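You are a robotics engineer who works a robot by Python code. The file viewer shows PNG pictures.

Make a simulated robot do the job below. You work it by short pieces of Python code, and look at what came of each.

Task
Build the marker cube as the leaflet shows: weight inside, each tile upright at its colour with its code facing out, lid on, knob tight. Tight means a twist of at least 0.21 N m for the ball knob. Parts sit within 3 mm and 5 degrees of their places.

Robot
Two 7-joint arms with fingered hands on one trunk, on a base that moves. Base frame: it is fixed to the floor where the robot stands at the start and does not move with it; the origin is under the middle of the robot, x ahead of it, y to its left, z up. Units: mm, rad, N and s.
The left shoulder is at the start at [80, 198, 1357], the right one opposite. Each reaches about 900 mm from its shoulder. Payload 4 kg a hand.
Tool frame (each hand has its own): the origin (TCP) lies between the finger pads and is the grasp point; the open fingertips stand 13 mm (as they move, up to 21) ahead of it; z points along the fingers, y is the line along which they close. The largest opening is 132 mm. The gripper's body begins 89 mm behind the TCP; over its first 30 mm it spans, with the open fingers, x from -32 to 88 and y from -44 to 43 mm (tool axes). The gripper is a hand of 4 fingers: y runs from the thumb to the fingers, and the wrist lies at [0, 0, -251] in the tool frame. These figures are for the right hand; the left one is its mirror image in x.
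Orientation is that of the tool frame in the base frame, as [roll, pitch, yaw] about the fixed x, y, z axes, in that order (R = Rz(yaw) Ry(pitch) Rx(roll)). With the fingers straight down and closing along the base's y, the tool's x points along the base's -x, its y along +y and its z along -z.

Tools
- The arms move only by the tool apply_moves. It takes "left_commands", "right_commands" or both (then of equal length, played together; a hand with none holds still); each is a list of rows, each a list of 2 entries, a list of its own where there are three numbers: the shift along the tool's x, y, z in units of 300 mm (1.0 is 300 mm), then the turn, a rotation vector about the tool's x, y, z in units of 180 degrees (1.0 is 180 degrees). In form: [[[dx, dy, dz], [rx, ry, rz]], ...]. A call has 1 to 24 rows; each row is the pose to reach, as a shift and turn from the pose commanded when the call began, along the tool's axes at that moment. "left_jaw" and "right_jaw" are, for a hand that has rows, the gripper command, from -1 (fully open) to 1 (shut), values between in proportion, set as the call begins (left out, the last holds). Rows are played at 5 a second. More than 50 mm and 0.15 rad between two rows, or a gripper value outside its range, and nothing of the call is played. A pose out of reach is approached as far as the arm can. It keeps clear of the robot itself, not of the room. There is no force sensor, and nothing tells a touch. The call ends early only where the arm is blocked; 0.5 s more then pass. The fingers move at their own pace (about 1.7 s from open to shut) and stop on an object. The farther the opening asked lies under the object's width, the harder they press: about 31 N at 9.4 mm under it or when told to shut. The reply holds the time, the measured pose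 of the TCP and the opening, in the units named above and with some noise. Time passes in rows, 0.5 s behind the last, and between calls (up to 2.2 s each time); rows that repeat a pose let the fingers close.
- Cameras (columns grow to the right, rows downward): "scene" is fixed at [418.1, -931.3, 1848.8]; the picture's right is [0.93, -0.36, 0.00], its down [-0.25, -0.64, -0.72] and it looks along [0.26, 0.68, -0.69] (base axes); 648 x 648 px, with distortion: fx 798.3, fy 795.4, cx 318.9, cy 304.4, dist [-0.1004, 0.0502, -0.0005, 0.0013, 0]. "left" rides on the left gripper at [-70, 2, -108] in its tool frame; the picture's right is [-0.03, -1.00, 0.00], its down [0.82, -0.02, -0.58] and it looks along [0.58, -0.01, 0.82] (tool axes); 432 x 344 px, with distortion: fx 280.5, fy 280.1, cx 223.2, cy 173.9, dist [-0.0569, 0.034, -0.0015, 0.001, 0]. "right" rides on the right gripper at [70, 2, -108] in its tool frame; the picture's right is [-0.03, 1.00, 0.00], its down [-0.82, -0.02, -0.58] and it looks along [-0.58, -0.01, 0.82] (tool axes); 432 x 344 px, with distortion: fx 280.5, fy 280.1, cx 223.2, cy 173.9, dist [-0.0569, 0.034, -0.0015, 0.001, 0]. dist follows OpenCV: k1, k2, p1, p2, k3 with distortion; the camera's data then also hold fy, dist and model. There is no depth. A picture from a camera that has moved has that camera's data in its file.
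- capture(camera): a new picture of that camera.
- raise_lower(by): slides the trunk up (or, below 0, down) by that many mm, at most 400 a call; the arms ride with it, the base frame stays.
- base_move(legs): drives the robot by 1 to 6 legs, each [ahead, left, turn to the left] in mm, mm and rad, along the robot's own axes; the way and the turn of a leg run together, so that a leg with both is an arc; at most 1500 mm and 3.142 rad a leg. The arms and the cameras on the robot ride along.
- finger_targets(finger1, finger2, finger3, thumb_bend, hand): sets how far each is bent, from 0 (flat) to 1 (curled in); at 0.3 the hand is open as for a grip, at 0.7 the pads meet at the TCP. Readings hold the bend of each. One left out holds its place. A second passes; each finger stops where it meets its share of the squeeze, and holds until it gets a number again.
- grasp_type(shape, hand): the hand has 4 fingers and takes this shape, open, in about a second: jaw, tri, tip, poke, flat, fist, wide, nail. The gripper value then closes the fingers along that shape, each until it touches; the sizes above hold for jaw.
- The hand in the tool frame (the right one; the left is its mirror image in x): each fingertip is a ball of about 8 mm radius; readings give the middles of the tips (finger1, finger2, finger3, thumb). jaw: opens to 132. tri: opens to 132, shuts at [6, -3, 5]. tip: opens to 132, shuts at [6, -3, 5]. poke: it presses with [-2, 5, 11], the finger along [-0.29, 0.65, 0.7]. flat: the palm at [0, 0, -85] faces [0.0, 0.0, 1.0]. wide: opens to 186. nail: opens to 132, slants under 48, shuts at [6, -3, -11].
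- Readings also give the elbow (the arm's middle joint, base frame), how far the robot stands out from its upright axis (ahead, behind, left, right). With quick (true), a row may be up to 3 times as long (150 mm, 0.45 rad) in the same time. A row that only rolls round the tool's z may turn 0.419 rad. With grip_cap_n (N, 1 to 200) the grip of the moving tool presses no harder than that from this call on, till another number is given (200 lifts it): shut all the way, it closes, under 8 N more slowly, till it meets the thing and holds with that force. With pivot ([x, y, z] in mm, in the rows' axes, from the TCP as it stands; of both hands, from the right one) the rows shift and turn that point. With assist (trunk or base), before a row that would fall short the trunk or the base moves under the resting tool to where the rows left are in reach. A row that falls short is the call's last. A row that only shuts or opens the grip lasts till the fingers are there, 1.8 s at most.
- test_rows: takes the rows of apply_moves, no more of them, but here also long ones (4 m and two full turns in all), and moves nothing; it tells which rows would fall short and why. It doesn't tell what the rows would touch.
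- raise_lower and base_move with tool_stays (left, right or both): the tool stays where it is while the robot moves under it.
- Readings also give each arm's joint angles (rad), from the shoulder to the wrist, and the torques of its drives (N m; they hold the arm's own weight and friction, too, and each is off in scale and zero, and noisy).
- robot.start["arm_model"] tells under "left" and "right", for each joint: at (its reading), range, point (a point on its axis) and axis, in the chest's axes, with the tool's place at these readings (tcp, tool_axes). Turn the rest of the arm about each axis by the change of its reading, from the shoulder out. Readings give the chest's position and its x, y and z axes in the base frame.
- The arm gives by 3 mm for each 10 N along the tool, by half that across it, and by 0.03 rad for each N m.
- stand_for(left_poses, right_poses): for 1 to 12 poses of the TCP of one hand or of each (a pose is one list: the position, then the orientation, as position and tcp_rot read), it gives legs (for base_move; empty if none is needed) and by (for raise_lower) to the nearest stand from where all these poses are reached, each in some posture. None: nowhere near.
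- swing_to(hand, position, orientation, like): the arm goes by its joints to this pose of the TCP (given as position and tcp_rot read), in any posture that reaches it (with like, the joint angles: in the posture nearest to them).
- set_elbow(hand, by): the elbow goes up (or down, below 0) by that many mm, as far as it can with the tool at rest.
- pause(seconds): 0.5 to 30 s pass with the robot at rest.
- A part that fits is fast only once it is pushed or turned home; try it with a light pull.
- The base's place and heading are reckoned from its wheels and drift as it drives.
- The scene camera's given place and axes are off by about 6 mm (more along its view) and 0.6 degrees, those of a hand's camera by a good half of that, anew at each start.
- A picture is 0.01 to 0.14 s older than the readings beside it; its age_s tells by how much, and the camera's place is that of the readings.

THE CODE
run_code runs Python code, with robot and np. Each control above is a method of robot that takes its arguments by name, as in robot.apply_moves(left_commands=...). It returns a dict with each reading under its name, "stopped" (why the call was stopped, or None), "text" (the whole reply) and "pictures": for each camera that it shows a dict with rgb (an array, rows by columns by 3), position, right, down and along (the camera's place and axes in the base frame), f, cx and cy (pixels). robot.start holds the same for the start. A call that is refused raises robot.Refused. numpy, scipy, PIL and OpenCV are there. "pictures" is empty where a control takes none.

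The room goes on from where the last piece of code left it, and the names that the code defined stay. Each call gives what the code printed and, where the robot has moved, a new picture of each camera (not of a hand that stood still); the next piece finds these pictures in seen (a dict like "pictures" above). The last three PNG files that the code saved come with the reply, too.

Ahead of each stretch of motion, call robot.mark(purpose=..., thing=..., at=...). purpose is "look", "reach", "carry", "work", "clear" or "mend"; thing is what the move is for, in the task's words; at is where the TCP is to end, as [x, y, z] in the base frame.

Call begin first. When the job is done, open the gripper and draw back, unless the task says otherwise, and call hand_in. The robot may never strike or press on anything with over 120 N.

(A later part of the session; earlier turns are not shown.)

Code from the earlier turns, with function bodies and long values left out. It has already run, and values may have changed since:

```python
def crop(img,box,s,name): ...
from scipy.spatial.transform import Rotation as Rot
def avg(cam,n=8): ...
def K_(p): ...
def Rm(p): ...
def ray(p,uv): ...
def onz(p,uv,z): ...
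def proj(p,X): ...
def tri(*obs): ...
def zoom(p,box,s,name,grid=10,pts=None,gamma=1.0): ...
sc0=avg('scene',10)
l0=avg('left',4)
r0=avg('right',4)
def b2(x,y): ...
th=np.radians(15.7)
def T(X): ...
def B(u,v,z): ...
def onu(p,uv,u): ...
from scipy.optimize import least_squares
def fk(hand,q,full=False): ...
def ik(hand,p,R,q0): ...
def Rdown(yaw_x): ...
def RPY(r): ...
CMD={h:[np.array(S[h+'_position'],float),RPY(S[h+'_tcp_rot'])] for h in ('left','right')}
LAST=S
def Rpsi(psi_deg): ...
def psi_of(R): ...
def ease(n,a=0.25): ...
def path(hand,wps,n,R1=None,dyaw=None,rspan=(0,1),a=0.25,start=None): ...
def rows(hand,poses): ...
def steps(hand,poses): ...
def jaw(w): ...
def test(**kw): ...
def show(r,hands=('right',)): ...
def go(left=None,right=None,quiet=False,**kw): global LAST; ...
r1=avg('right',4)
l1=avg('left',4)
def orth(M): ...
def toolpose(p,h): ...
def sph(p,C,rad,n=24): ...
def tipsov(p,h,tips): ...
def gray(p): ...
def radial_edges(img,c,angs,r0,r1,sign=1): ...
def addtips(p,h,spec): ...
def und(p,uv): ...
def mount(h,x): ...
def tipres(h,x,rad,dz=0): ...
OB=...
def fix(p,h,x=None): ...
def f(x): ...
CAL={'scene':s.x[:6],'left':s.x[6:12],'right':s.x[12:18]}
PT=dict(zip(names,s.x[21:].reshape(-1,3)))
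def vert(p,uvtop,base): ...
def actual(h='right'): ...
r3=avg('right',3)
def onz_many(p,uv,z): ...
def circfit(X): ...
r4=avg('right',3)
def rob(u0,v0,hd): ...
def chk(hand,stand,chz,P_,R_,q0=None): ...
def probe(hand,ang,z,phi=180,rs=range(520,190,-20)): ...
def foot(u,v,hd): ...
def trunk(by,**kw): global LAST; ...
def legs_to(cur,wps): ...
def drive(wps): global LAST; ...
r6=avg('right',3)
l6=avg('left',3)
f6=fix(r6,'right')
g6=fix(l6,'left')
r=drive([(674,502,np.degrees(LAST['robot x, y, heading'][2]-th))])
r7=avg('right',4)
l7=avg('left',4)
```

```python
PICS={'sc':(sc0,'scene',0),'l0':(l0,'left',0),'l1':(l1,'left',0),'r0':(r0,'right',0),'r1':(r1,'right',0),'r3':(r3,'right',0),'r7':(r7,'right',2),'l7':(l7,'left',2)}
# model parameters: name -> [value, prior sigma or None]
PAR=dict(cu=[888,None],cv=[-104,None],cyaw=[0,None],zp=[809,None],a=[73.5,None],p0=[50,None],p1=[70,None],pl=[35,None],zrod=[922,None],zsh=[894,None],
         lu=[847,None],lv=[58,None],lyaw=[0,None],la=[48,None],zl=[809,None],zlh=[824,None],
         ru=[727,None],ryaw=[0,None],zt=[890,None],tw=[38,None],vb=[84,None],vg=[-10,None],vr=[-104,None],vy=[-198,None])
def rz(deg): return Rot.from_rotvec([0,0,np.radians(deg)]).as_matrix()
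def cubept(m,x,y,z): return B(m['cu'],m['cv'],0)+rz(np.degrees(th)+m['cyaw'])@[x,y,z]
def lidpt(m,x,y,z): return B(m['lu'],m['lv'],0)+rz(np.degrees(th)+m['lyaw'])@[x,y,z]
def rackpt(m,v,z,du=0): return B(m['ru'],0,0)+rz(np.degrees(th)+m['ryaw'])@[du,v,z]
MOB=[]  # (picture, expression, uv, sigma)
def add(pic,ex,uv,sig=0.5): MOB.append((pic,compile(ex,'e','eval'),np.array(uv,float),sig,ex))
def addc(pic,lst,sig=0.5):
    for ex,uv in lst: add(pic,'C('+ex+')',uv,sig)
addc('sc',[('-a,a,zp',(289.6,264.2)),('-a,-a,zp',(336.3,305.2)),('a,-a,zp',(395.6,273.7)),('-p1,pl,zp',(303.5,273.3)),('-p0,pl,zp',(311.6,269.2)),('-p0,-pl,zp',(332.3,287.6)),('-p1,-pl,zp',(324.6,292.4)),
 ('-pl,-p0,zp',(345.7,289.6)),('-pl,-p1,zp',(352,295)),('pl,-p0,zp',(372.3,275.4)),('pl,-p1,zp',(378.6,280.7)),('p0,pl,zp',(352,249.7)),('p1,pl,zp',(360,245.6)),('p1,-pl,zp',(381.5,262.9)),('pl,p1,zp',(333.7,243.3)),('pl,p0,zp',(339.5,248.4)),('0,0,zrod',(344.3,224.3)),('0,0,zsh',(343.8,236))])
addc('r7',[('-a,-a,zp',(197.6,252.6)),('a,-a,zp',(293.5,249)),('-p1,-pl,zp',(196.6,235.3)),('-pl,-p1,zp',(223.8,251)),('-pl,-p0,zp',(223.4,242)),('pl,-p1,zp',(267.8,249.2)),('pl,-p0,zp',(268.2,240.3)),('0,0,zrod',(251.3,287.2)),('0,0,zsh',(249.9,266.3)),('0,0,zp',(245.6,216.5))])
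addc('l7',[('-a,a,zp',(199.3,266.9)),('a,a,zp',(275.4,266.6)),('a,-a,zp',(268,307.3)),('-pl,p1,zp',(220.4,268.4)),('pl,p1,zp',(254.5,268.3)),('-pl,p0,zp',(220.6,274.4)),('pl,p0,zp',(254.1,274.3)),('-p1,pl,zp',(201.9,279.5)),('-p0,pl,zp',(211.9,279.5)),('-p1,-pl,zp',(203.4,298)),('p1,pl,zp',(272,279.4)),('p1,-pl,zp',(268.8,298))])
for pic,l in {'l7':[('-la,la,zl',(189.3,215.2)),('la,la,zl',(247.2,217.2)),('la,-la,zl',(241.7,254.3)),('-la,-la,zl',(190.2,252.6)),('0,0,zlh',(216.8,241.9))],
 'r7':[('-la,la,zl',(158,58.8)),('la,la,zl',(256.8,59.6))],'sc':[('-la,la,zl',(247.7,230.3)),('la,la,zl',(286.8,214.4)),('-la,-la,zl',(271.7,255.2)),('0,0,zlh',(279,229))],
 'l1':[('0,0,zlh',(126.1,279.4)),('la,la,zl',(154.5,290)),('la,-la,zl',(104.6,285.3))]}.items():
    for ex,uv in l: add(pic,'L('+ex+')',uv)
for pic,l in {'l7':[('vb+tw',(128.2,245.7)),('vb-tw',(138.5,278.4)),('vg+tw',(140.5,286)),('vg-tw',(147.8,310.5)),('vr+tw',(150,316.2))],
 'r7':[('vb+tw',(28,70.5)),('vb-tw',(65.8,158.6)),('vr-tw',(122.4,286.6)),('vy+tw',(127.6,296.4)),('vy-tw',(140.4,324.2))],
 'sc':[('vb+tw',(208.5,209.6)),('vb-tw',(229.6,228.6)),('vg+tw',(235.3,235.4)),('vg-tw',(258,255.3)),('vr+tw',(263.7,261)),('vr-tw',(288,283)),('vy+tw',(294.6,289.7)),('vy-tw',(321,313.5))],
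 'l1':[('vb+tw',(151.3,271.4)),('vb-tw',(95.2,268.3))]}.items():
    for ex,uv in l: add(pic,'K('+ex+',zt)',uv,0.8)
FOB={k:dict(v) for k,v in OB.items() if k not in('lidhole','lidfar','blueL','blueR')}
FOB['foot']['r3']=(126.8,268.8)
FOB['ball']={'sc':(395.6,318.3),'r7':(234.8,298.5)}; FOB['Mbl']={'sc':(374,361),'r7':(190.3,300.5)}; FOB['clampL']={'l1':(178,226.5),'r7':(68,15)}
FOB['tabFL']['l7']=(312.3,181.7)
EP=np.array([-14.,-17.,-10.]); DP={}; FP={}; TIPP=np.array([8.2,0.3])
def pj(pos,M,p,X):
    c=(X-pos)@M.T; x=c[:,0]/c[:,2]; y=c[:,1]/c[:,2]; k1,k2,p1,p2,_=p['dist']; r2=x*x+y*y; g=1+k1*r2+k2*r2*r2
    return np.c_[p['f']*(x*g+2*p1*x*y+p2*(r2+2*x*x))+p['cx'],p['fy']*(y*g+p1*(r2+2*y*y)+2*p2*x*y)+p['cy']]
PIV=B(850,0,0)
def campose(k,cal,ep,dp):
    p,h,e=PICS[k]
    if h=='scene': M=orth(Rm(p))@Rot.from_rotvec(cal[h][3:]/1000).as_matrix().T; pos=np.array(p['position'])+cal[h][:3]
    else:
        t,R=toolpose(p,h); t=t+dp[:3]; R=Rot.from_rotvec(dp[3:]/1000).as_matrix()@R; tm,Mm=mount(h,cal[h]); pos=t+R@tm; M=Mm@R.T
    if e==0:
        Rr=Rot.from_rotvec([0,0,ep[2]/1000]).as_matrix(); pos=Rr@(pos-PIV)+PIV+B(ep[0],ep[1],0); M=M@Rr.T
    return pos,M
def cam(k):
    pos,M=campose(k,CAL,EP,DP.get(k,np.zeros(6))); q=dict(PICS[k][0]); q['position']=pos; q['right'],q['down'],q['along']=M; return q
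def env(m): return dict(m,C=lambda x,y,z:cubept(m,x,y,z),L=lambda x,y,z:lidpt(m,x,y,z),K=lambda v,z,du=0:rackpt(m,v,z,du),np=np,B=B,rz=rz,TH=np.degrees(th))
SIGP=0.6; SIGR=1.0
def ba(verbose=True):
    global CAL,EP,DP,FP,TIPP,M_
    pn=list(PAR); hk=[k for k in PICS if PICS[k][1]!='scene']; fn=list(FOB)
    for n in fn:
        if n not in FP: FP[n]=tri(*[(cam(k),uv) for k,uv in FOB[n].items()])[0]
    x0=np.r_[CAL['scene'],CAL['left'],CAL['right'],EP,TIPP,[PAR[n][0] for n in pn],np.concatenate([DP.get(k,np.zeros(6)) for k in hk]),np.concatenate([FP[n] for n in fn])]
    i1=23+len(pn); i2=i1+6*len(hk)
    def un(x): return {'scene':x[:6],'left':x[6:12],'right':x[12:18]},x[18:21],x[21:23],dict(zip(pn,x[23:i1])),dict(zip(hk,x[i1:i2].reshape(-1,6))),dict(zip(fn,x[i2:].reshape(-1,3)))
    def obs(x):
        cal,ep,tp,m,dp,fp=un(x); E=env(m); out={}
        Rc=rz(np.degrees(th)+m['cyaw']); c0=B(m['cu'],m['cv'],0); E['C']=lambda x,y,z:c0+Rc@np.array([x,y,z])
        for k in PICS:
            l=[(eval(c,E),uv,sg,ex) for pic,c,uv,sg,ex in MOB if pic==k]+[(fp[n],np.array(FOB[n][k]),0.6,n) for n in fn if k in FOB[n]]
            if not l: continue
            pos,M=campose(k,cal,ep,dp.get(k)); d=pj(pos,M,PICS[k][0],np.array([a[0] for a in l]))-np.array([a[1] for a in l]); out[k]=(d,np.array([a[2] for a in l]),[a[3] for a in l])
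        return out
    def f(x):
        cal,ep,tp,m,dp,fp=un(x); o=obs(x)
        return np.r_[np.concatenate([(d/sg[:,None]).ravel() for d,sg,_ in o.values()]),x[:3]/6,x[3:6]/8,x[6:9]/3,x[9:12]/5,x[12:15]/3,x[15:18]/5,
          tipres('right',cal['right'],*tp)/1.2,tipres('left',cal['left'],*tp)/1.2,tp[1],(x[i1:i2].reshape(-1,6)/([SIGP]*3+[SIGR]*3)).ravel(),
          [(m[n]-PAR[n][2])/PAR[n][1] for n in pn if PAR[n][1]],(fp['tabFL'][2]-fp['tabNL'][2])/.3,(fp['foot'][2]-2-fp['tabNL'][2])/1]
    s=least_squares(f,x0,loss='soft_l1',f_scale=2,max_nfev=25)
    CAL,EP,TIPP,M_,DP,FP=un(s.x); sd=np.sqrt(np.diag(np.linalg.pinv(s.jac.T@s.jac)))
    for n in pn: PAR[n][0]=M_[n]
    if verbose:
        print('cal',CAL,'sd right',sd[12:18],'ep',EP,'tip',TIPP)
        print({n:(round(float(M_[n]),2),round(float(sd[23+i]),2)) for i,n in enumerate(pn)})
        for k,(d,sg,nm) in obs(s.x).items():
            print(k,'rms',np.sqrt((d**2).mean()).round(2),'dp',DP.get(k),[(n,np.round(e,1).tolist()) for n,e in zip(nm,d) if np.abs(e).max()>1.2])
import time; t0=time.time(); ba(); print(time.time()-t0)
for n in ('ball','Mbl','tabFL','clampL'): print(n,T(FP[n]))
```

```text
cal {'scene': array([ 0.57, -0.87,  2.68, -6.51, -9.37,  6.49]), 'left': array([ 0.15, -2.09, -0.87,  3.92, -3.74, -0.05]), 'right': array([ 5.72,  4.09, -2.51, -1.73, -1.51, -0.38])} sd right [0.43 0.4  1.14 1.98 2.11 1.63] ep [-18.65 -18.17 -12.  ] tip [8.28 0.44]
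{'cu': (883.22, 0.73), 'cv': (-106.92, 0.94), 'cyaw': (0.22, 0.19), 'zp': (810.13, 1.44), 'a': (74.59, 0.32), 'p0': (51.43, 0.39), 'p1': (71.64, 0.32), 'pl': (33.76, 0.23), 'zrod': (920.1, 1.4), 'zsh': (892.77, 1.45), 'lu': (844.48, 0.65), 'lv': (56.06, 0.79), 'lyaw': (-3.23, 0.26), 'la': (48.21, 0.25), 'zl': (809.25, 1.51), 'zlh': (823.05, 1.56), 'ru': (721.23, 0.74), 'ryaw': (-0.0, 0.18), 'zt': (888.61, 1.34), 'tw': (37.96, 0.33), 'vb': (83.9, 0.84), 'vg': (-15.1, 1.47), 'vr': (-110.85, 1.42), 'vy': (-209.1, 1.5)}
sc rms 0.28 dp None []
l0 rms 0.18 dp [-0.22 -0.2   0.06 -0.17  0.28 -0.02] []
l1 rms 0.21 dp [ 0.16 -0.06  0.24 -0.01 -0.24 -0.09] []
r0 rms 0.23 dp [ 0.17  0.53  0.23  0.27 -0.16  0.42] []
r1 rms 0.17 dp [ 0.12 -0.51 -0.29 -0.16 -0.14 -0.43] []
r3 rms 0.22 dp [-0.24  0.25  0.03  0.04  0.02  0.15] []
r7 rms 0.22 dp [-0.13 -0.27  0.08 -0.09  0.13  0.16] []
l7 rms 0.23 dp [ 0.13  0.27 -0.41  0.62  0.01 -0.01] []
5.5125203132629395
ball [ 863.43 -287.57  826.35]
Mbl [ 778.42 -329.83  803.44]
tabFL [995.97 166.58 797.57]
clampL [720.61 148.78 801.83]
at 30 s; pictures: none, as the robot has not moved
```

```python
def toolcam(p,h='right'):
    q=dict(p); t,M=mount(h,CAL[h]); q['position']=t; q['right'],q['down'],q['along']=M; return q
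def circ3(c,n,rad,N=360):
    n=np.array(n,float); n/=np.linalg.norm(n); a=np.cross([0,1,0],n); a/=np.linalg.norm(a); b=np.cross(n,a); t=np.linspace(0,2*np.pi,N,endpoint=False)
    return np.array(c)+rad*(np.outer(np.cos(t),a)+np.outer(np.sin(t),b))
def fitcirc(q,uv,rad,c0,tilt=True):
    d=und(q,uv)@Rm(q); o=np.array(q['position'])
    def f(x):
        n=np.array([x[3],x[4],1.]); X=o+d*(((x[:3]-o)@n)/(d@n))[:,None]; return np.r_[(np.linalg.norm(X-x[:3],axis=1)-rad)/0.2,x[3:]/(0.05 if tilt else 1e-4)]
    s=least_squares(f,np.r_[c0,0,0],loss='soft_l1'); return s.x,np.std(s.fun[:-2])*0.2
def weight_in_hand(p):
    q=toolcam(p); g=p['rgb'][...,0].astype(float)
    ring=proj(q,circ3([-1,0,-2.5],[0,0,1],23.5,48)); c=ring.mean(0); e=[]
    for x in ring:
        d=x-c; L=np.linalg.norm(d); e.append(radial_edges(g,c,[np.arctan2(d[1],d[0])],L-4,L+4,-1)[0,:2])
    e=np.array(e); return fitcirc(q,e,23.5,[-1,0,-2.5]),e
for p in (r4,r7): (x,sd),e=weight_in_hand(p); print(x[:3],np.degrees(x[3:]),sd)
WH=x
t,R=toolpose(r7,'right'); t=t+DP['r7'][:3]
# resync the tracked command to the measured pose
CMD['right']=[t.copy(),R.copy()]
tl,Rl=toolpose(l7,'left'); CMD['left']=[tl.copy(),Rl.copy()]
Rw=Rpsi(90+M_['cyaw']); rod=cubept(M_,0,0,0)
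hov=rod+[0,0,952]-Rw@np.array([WH[0],WH[1],0])
pr=path('right',[hov+B(0,40,22),hov],11,R1=Rw)
test(right=pr)
```

```text
[-2.43 -0.29 -0.48] [-1.34 -0.62] 0.4078402534943729
[-3.39 -0.6  -0.39] [ 0.32 -0.29] 0.32632995210065247
right max step [23.72  0.  ]
every row is in reach
right fingertips at the last pose, as now bent (base frame): [[890.0, 162.0, 949.0], [905.0, 128.0, 948.0], [861.0, 116.0, 949.0], [855.0, 153.0, 949.0]]
at 30 s; pictures: scene
```

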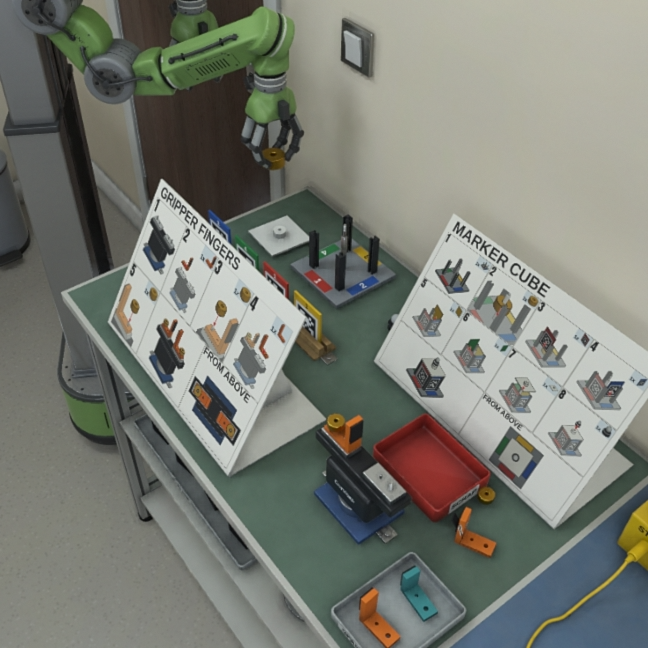

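```python
r=go(right=pr)
r8=avg('right',4); sc8=avg('scene',4); PICS['r8']=(r8,'right',2); t,R=toolpose(r8,'right'); print(T(t))
def cubepts(m):
    a,p0,p1,pl,zp=[m[k] for k in ('a','p0','p1','pl','zp')]; out=[]
    for k in range(4):
        for x,y in [(a,a),(p0,pl),(p0,-pl),(p1,pl),(p1,-pl)]:
            X=rz(90*k)@[x,y,0]; out.append(cubept(m,X[0],X[1],zp))
    return out+[cubept(m,0,0,zp),cubept(m,0,0,m['zsh']),cubept(m,0,0,m['zrod'])]
zoom(r8,(90,0,350,170),5,'a.png',10,gamma=.6,pts=proj(cam('r8'),cubepts(M_)))
zoom(sc8,(290,150,400,310),7,'b.png',10,gamma=.7)
```

```text
right T [ 883.97 -103.15  951.4 ] err [ 0.16  0.37 -0.6 ] rot err deg [ 0.2   0.15 -0.04] psi 90.2 w 27.6
   q [0.511, 0.073, 0.728, 1.035, 2.285, 2.327, 1.253] tau [-1.64, 14.15, 11.06, 7.85, -0.24, -0.16, 0.07]
   tips [[17.8, 17.9, 3.5], [-18.5, 23.4, 4.9], [-18.3, -23.4, 4.3], [18.9, -18.5, 3.1]] bend [0.64, 0.61, 0.61, 0.63]
t 32.8 chest [513.4, 665.8, 1418.3] base [512.1, 667.1, -0.244] stopped None
[ 882.65 -102.92  950.42]
at 33 s; pictures: scene, right, a.png, b.png
```

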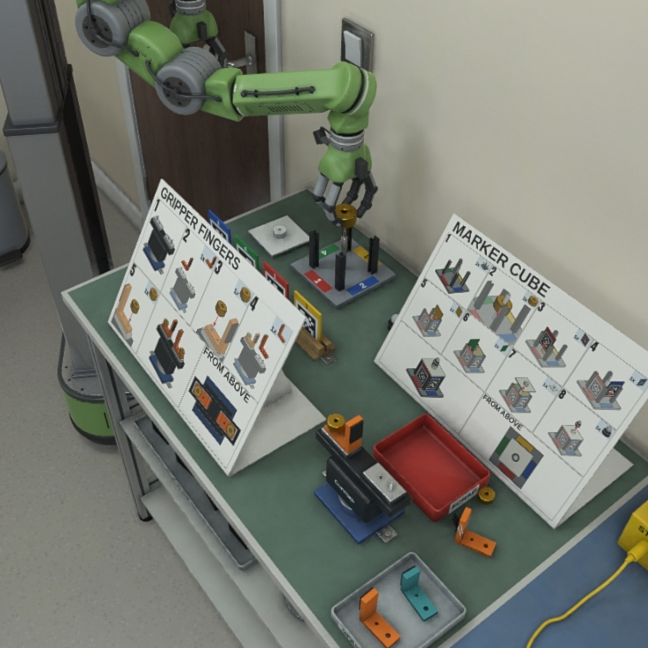

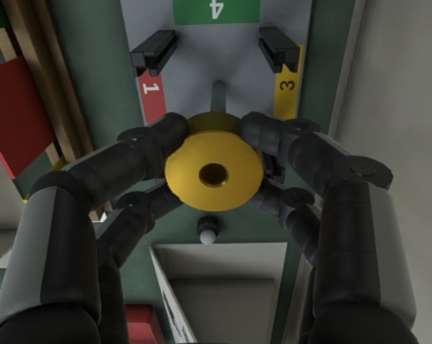

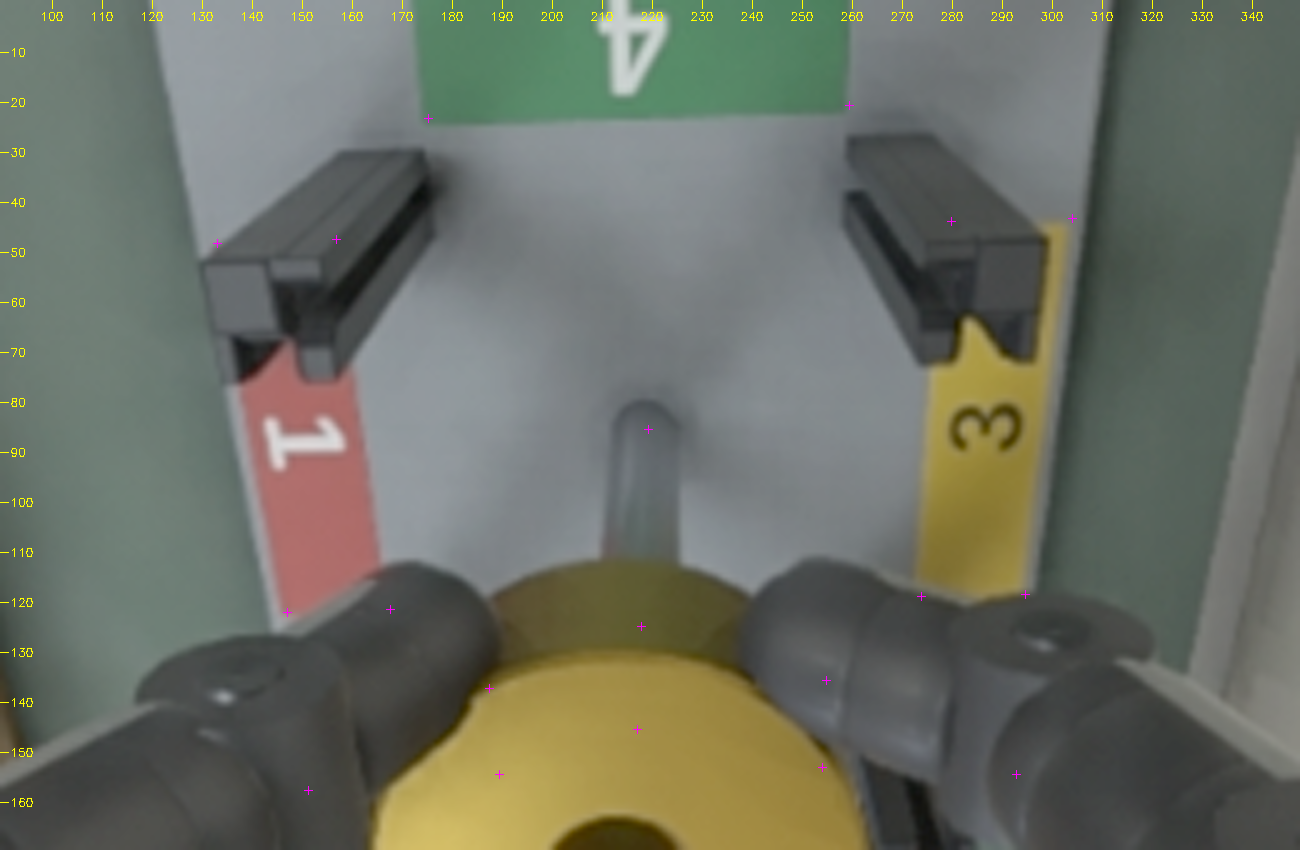

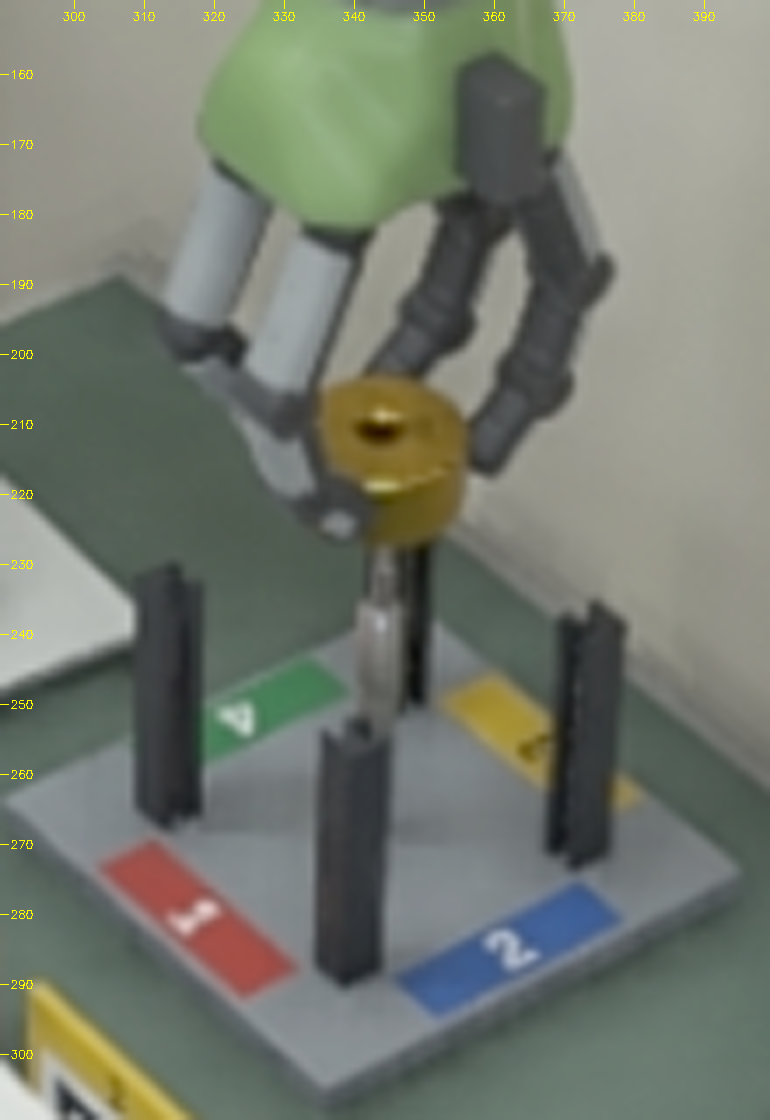

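```python
r8=avg('right',10); PICS['r8']=(r8,'right',2)
zoom(r8,(122,18,186,84),16,'a.png',5,gamma=.55)
zoom(r8,(250,16,314,82),16,'b.png',5,gamma=.55)
zoom(r8,(130,205,310,290),7,'c.png',10,gamma=.55)
```

```text
at 33 s; pictures: a.png, b.png, c.png
```

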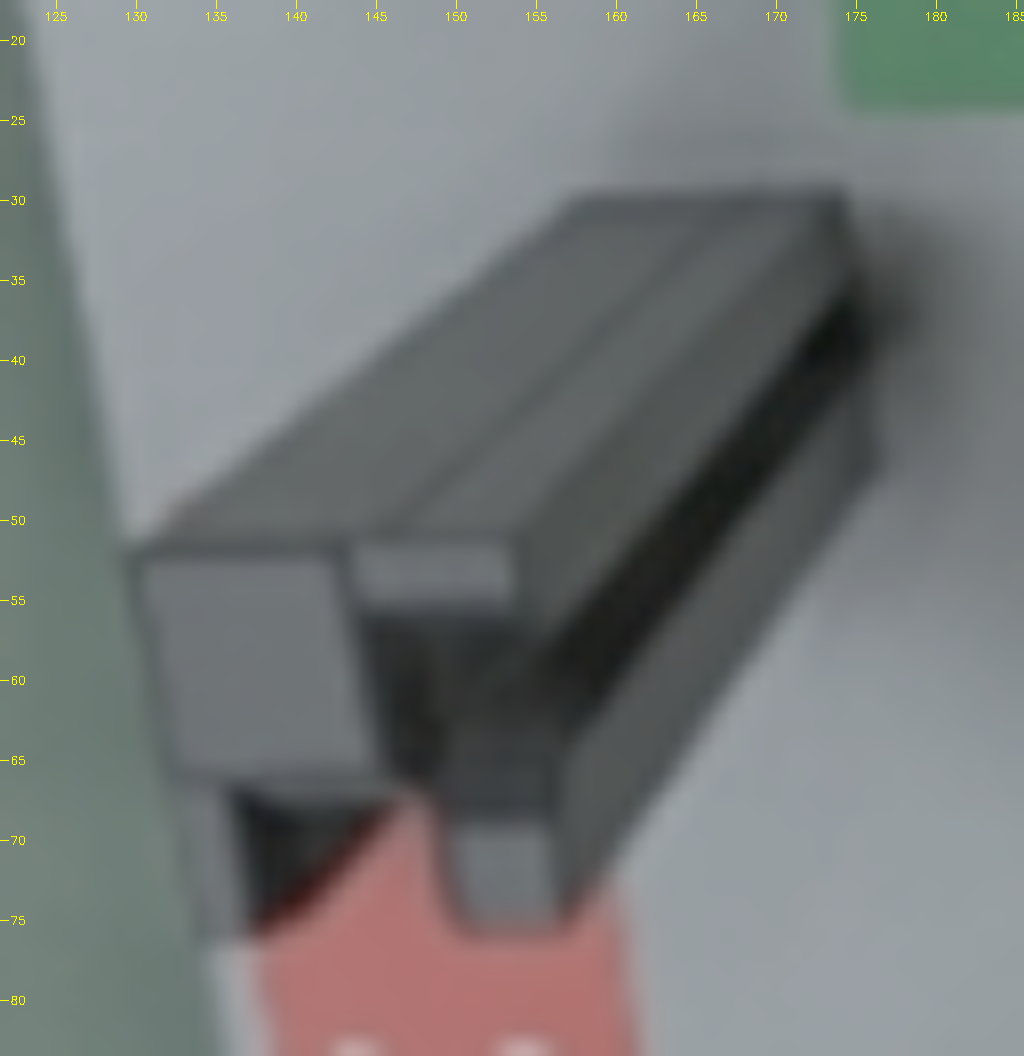

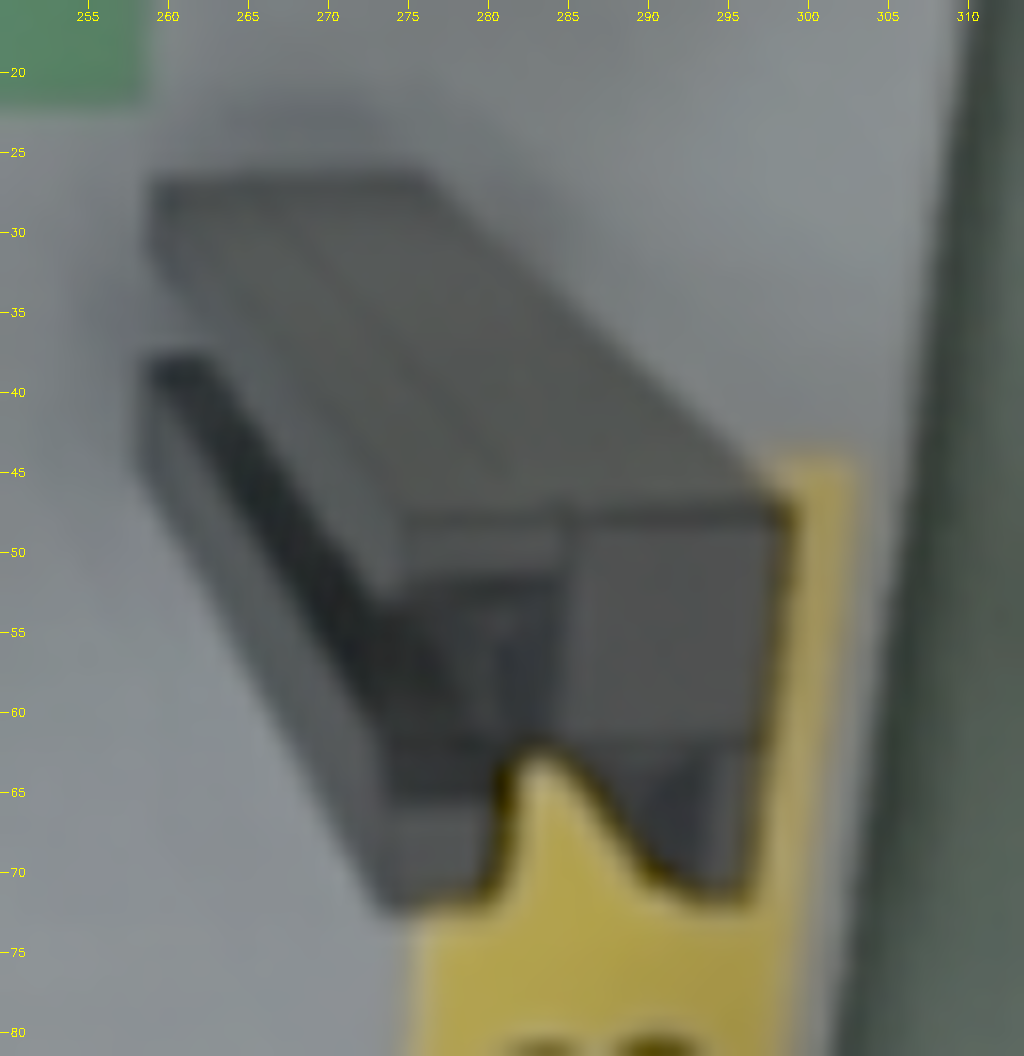

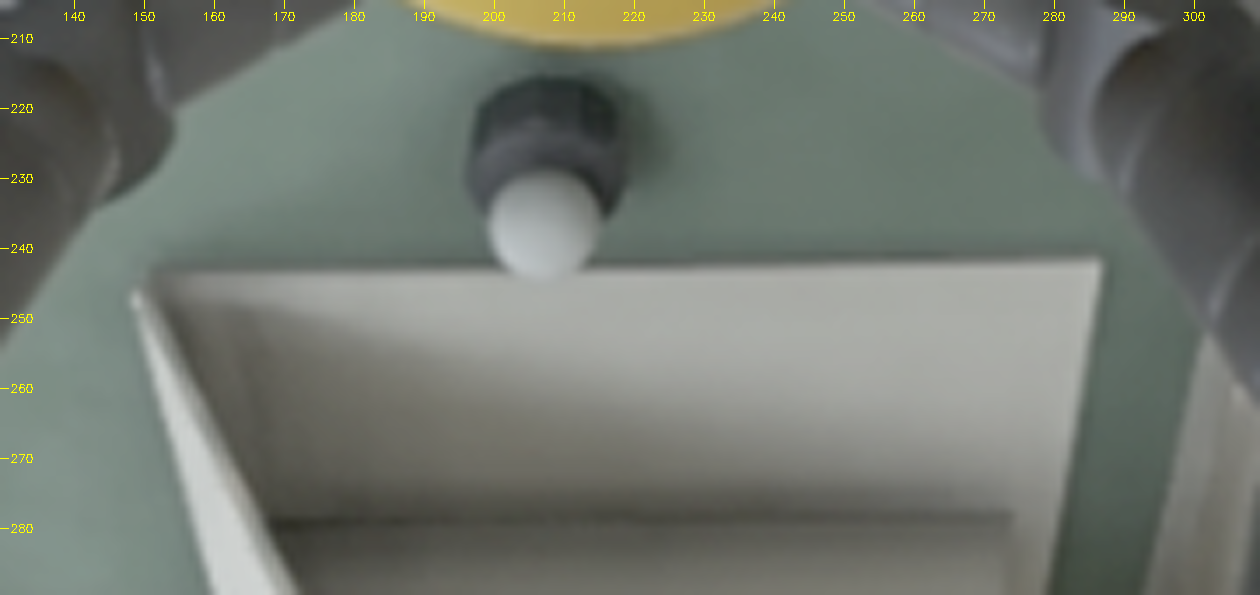

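```python
PAR.update(so=[48,None],se=[33,None],si=[37.5,None],sl=[45.5,None],sb=[40,None],zq=[893,None],si0=[39,None],sl0=[44,None])
addc('r8',[('-so,so,zq',(129.2,51.2)),('-se,so,zq',(154.3,50.6)),('-so,se,zq',(133.6,76.6)),('-se,se,zq',(157,76.1)),('-si,se,zq',(150.3,76.2)),('-se,si,zq',(156.5,69)),('-se,sl,zq',(154.5,55.8)),('-sl,se,zq',(137.3,76.5)),('-sb,sb,zq',(145.8,66.3)),
('-so,so,zp',(157,29.4)),('-se,so,zp',(174.5,29.2)),('-se,se,zp',(176.8,47)),
('so,so,zq',(299.4,46.6)),('se,so,zq',(274,47.3)),('so,se,zq',(296.6,72.3)),('se,se,zq',(273,72.7)),('si,se,zq',(280.4,72.3)),('se,si,zq',(273.6,65.5)),('se,sl,zq',(274.3,51.8)),('sl,se,zq',(293,72.3)),('sb,sb,zq',(284.3,61.7)),
('so,so,zp',(276.3,26.2)),('se,so,zp',(258.8,26.5)),('se,se,zp',(258,44.7)),('se,si0,zp',(258.4,37.6)),('se,sl0,zp',(258.7,31.7)),('-pl,p0,zp',(174,24.7)),('pl,p0,zp',(258.9,22.4)),('p1,pl,zp',(303.2,43.9)),('0,0,zp',(218.6,85.5))])
addc('r7',[('-so,-so,zq',(212,291.5)),('-se,-so,zq',(222.6,291.2)),('so,-so,zq',(288,289.3)),('se,-so,zq',(277,289.7)),('-so,so,zq',(205.7,242)),('-so,se,zq',(206.5,250.4))],0.7)
addc('sc',[('-so,-so,zp',(338.7,290.6)),('so,so,zq',(347.8,213.9)),('so,-so,zq',(379,239)),('-so,so,zq',(308.8,232.5))],0.7)
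addc('l7',[('-so,so,zp',(213.3,275.8)),('-se,so,zp',(220.2,275.8)),('se,so,zp',(254,275.7)),('so,so,zp',(261,275.7))])
FOB['ball']['r8']=(207.2,236.5); FOB['Mbl']['r8']=(148.3,247)
ba()
def tool_of(k):
    t,R=toolpose(PICS[k][0],PICS[k][1]); d=DP.get(k,np.zeros(6)); return t+d[:3],Rot.from_rotvec(d[3:]/1000).as_matrix()@R
def incube(X): return rz(np.degrees(th)+M_['cyaw']).T@(np.array(X)-cubept(M_,0,0,0))
(WH,sd),e=weight_in_hand(r8); t,R=tool_of('r8'); print(WH[:3],np.degrees(WH[3:]),'weight top in cube frame',incube(t+R@WH[:3]),'tcp',incube(t),'cmd',incube(CMD['right'][0]))
print('ball',T(FP['ball']))
```

```text
cal {'scene': array([ 0.64, -1.38,  2.89, -6.12, -8.88,  6.05]), 'left': array([ 0.08, -2.12, -0.81,  3.84, -3.05,  0.19]), 'right': array([ 5.86,  3.93, -2.47, -2.9 , -2.45, -0.23])} sd right [0.38 0.32 1.14 1.4  1.53 1.51] ep [-18.8  -18.27 -11.8 ] tip [8.29 0.43]
{'cu': (883.05, 0.5), 'cv': (-107.38, 0.64), 'cyaw': (0.19, 0.12), 'zp': (810.54, 1.34), 'a': (74.58, 0.32), 'p0': (51.02, 0.27), 'p1': (71.61, 0.27), 'pl': (33.85, 0.18), 'zrod': (920.23, 1.35), 'zsh': (892.91, 1.38), 'lu': (844.38, 0.52), 'lv': (55.9, 0.65), 'lyaw': (-3.24, 0.26), 'la': (48.19, 0.24), 'zl': (809.57, 1.42), 'zlh': (823.35, 1.49), 'ru': (721.14, 0.6), 'ryaw': (-0.04, 0.17), 'zt': (888.84, 1.29), 'tw': (37.95, 0.32), 'vb': (83.86, 0.73), 'vg': (-15.31, 1.35), 'vr': (-111.03, 1.26), 'vy': (-209.31, 1.29), 'so': (47.82, 0.17), 'se': (33.88, 0.13), 'si': (38.03, 0.2), 'sl': (45.49, 0.22), 'sb': (39.81, 0.19), 'zq': (894.48, 1.27), 'si0': (39.46, 0.42), 'sl0': (43.9, 0.42)}
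sc rms 0.3 dp None []
l0 rms 0.18 dp [-0.16 -0.19  0.05 -0.17  0.25 -0.  ] []
l1 rms 0.2 dp [ 0.16 -0.04  0.25 -0.02 -0.22 -0.06] []
r0 rms 0.22 dp [ 0.09  0.54  0.22  0.27 -0.12  0.43] []
r1 rms 0.17 dp [ 0.14 -0.57 -0.31 -0.25 -0.17 -0.42] []
r3 rms 0.23 dp [-0.24  0.27  0.05  0.05  0.01  0.16] []
r7 rms 0.29 dp [-0.4  -0.42  0.11 -0.28  0.17  0.12] []
l7 rms 0.24 dp [ 0.14  0.2  -0.39  0.55 -0.03 -0.07] []
r8 rms 0.29 dp [ 0.25  0.2  -0.03  0.09 -0.22 -0.08] []
[-3.14 -0.5  -0.62] [ 0.33 -0.44] weight top in cube frame [ -0.59   1.45 951.  ] tcp [ -0.09   4.59 950.39] cmd [  0.77   3.86 952.  ]
ball [ 863.48 -287.35  826.12]
at 33 s; pictures: none, as the robot has not moved
```

```python
def cvec(x,y,z): return rz(np.degrees(th)+M_['cyaw'])@np.array([x,y,z],float)
p0=CMD['right'][0]
r=go(right=path('right',[p0+cvec(0.4,-1.2,-8),p0+cvec(0.4,-1.2,-31)],5))
r9=avg('right',4); PICS['r9']=(r9,'right',2)
zoom(r9,(110,0,330,220),5,'a.png',10,gamma=.6,pts=proj(cam('r9'),cubepts(M_)))
(WH,sd),e=weight_in_hand(r9); t,R=tool_of('r9'); print(WH[:3],np.degrees(WH[3:]),'weight top in cube frame',incube(t+R@WH[:3]),'tcp',incube(t),'cmd',incube(CMD['right'][0]))
```

```text
right T [ 882.61 -103.91  921.5 ] err [-1.6   0.81  0.5 ] rot err deg [ 0.23  0.03 -0.21] psi 90.0 w 27.6
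   q [0.515, 0.101, 0.634, 1.031, 2.361, 2.208, 1.326] tau [-2.25, 14.84, 10.99, 7.36, -0.4, 0.01, 0.03]
   tips [[18.2, 18.7, 3.9], [-18.5, 23.4, 4.9], [-18.3, -23.4, 4.3], [18.9, -18.5, 3.1]] bend [0.64, 0.61, 0.61, 0.63]
t 35.0 chest [513.4, 665.6, 1418.3] base [512.1, 667.1, -0.244] stopped None
[-2.5  -0.15 -1.25] [ 0.38 -1.59] weight top in cube frame [  0.32   0.23 921.21] tcp [  0.47   2.74 919.96] cmd [  1.17   2.66 921.  ]
at 35 s; pictures: scene, right, a.png
```

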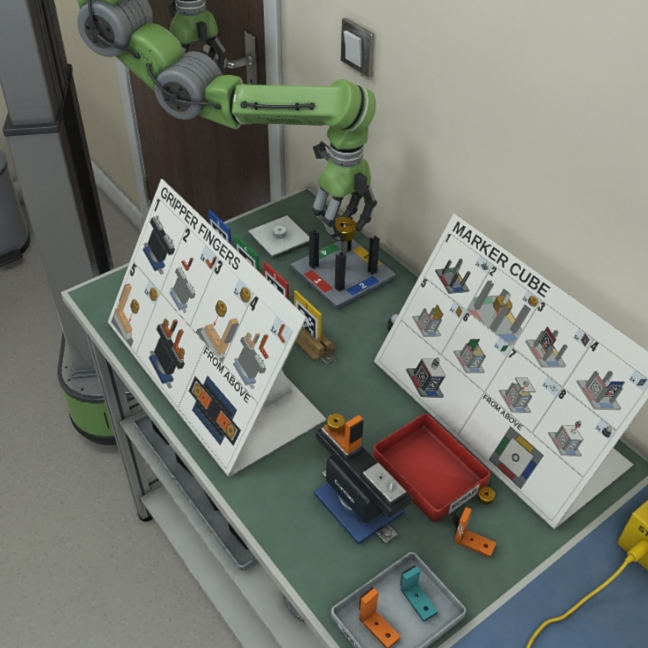

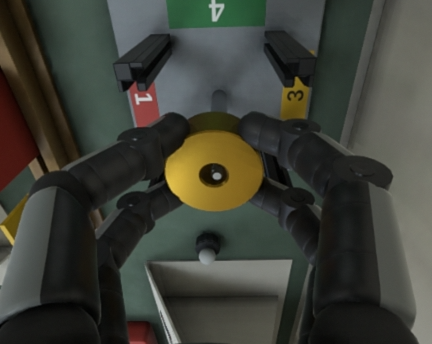

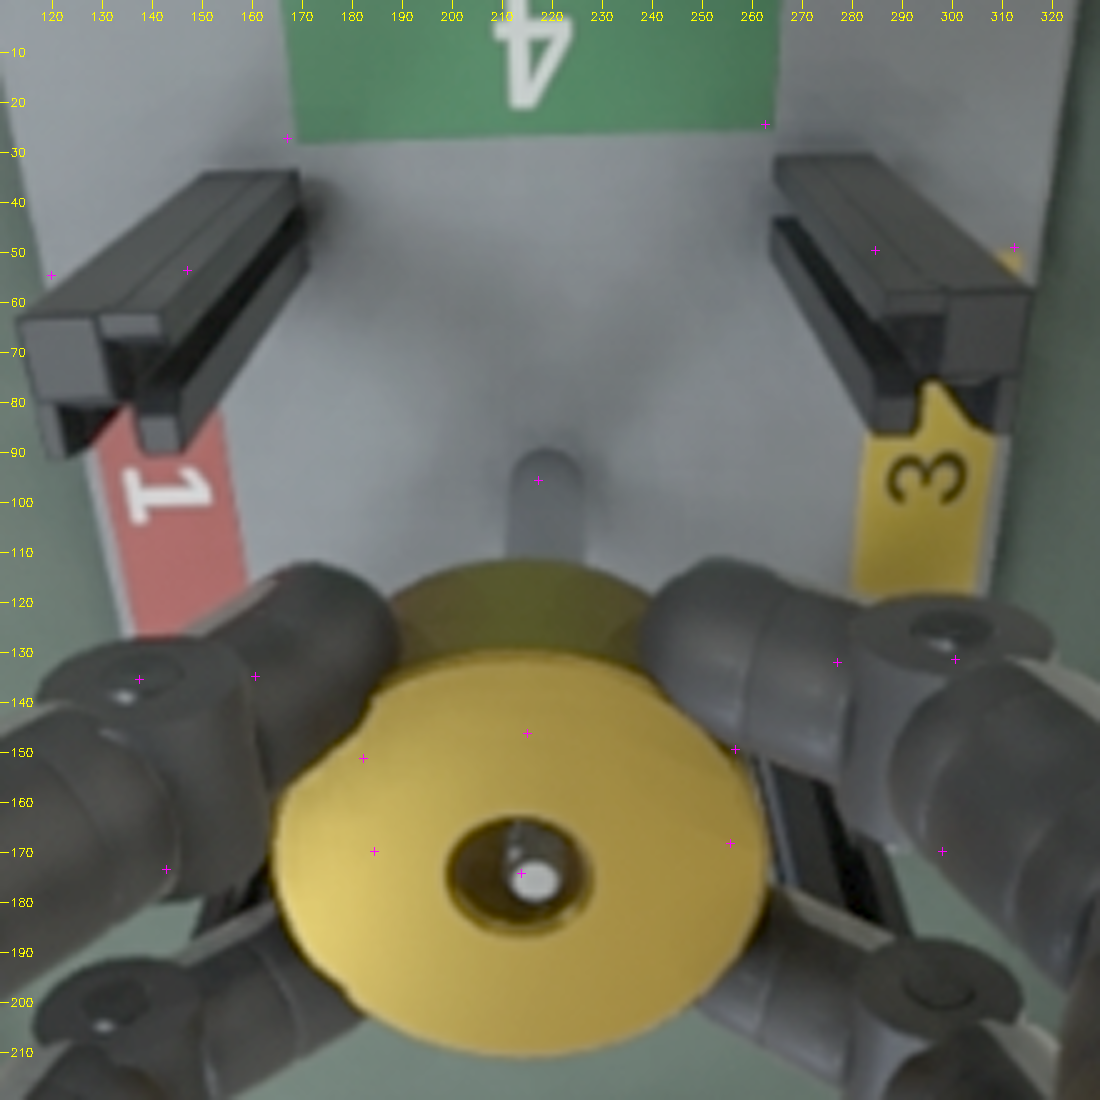

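```python
def lin(hand,offs,start=None):
    p0,R0=start if start is not None else CMD[hand]; return [(p0+np.array(o,float),R0) for o in offs]
r=go(right=lin('right',[cvec(1.2,-0.3,-2),cvec(1.2,-0.3,-5),cvec(1.2,-0.3,-9),cvec(1.2,-0.3,-14),cvec(1.2,-0.3,-20)]),quiet=True)
dz=r['right_position'][2]-CMD['right'][0][2]; print('z err',dz,r['right_joint torques'])
if dz<2.2 and not r['stopped']:
    r=go(right=path('right',[CMD['right'][0]+[0,0,-62]],7))
r10=avg('right',4); PICS['r10']=(r10,'right',2)
zoom(r10,(0,0,432,344),3,'a.png',20,gamma=.6,pts=proj(cam('r10'),cubepts(M_)))
t,R=tool_of('r10'); print('tcp',incube(t),'cmd',incube(CMD['right'][0]))
```

```text
z err 0.10000000000025011 [-1.74, 14.11, 11.05, 7.78, -0.31, 0.06, -0.03]
right T [ 884.65 -104.8   837.9 ] err [-0.76  0.22 -1.1 ] rot err deg [ 0.16  0.08 -0.15] psi 90.1 w 27.6
   q [0.511, 0.206, 0.398, 0.941, 2.543, 1.878, 1.513] tau [-2.12, 14.04, 9.97, 7.65, 0.17, 0.27, -0.03]
   tips [[18.2, 17.1, 4.0], [-18.5, 23.4, 4.9], [-18.3, -23.4, 4.3], [18.9, -18.5, 3.1]] bend [0.64, 0.61, 0.61, 0.63]
t 38.4 chest [513.6, 665.3, 1418.2] base [512.1, 667.1, -0.244] stopped None
tcp [  1.41   2.41 838.6 ] cmd [  2.37   2.36 839.  ]
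at 38 s; pictures: scene, right, a.png
```

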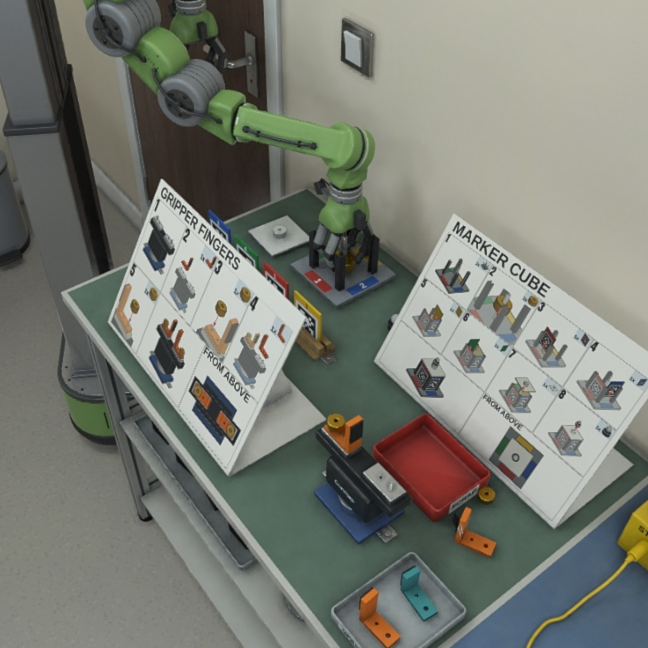

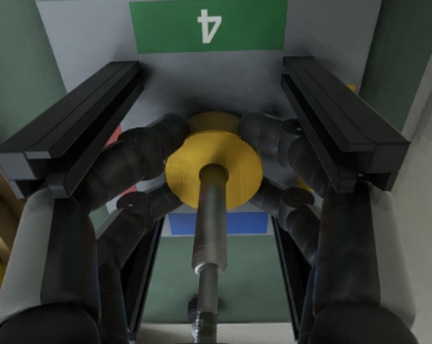

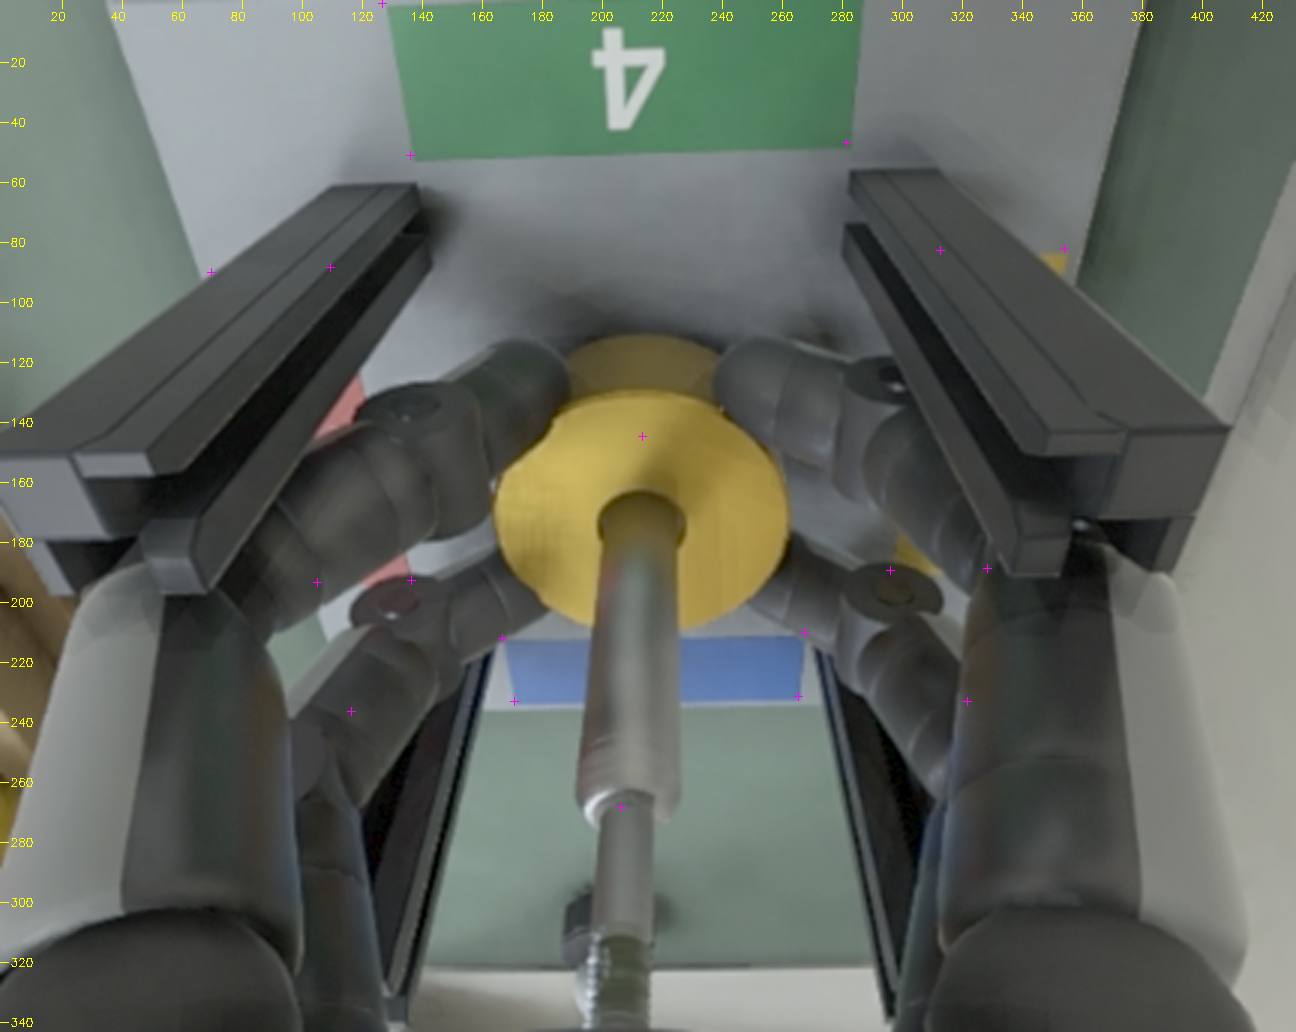

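```python
p0=CMD['right'][0]
robot.mark(purpose='clear',thing='weight',at=(p0+[0,0,100]).tolist())
r=go(right=lin('right',[[0,0,-1.5]]),right_jaw=jaw(44),quiet=True)
print(r['right_gripper_width'])
red=rackpt(M_,M_['vr'],0)
robot.mark(purpose='reach',thing='red tile',at=(red+[0,0,882]).tolist())
Rk=Rpsi(90+M_['ryaw'])
pr=path('right',[p0+[0,0,50],p0+[0,0,92],p0+B(-45,0,106),red+B(30,0,935),red+B(0.8,0,915)],17,R1=Rk)
print([np.round(incube(p[0])) for p in pr])
r=go(right=pr)
r11=avg('right',6); PICS['r11']=(r11,'right',2); sc11=avg('scene',4)
zoom(r11,(0,0,432,344),3,'a.png',20,gamma=.7,pts=proj(cam('r11'),[rackpt(M_,M_[k]+s*M_['tw'],M_['zt']) for k in ('vr','vg','vy') for s in (1,-1)]+cubepts(M_)))
zoom(sc11,(240,190,400,340),7,'b.png',10,gamma=.7)
```

```text
32.1
[array([  2.,   2., 841.]), array([  2.,   2., 849.]), array([  2.,   2., 863.]), array([  2.,   2., 881.]), array([  2.,   2., 902.]), array([  2.,   2., 922.]), array([ -5.,   2., 938.]), array([-25.,   3., 943.]), array([-45.,   2., 945.]), array([-65.,   1., 944.]), array([-84.,  -0., 943.]), array([-104.,   -2.,  940.]), array([-124.,   -3.,  937.]), array([-141.,   -3.,  931.]), array([-152.,   -3.,  923.]), array([-158.,   -3.,  918.]), array([-161.,   -3.,  915.])]
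right T [ 719.98 -111.9   916.2 ] err [-1.88 -0.87  1.2 ] rot err deg [ 0.12 -0.    0.22] psi 90.2 w 45.8
   q [0.869, -0.129, 0.747, 1.169, 2.339, 2.243, 0.949] tau [-1.73, 10.85, 9.16, 6.76, -0.34, -0.15, 0.05]
   tips [[17.6, 30.3, 5.0], [-18.5, 29.7, 4.4], [-18.2, -29.4, 4.5], [18.7, -30.6, 4.5]] bend [0.57, 0.57, 0.57, 0.56]
t 43.0 chest [511.9, 664.7, 1420.1] base [512.1, 667.1, -0.244] stopped None
at 43 s; pictures: scene, right, a.png, b.png
```

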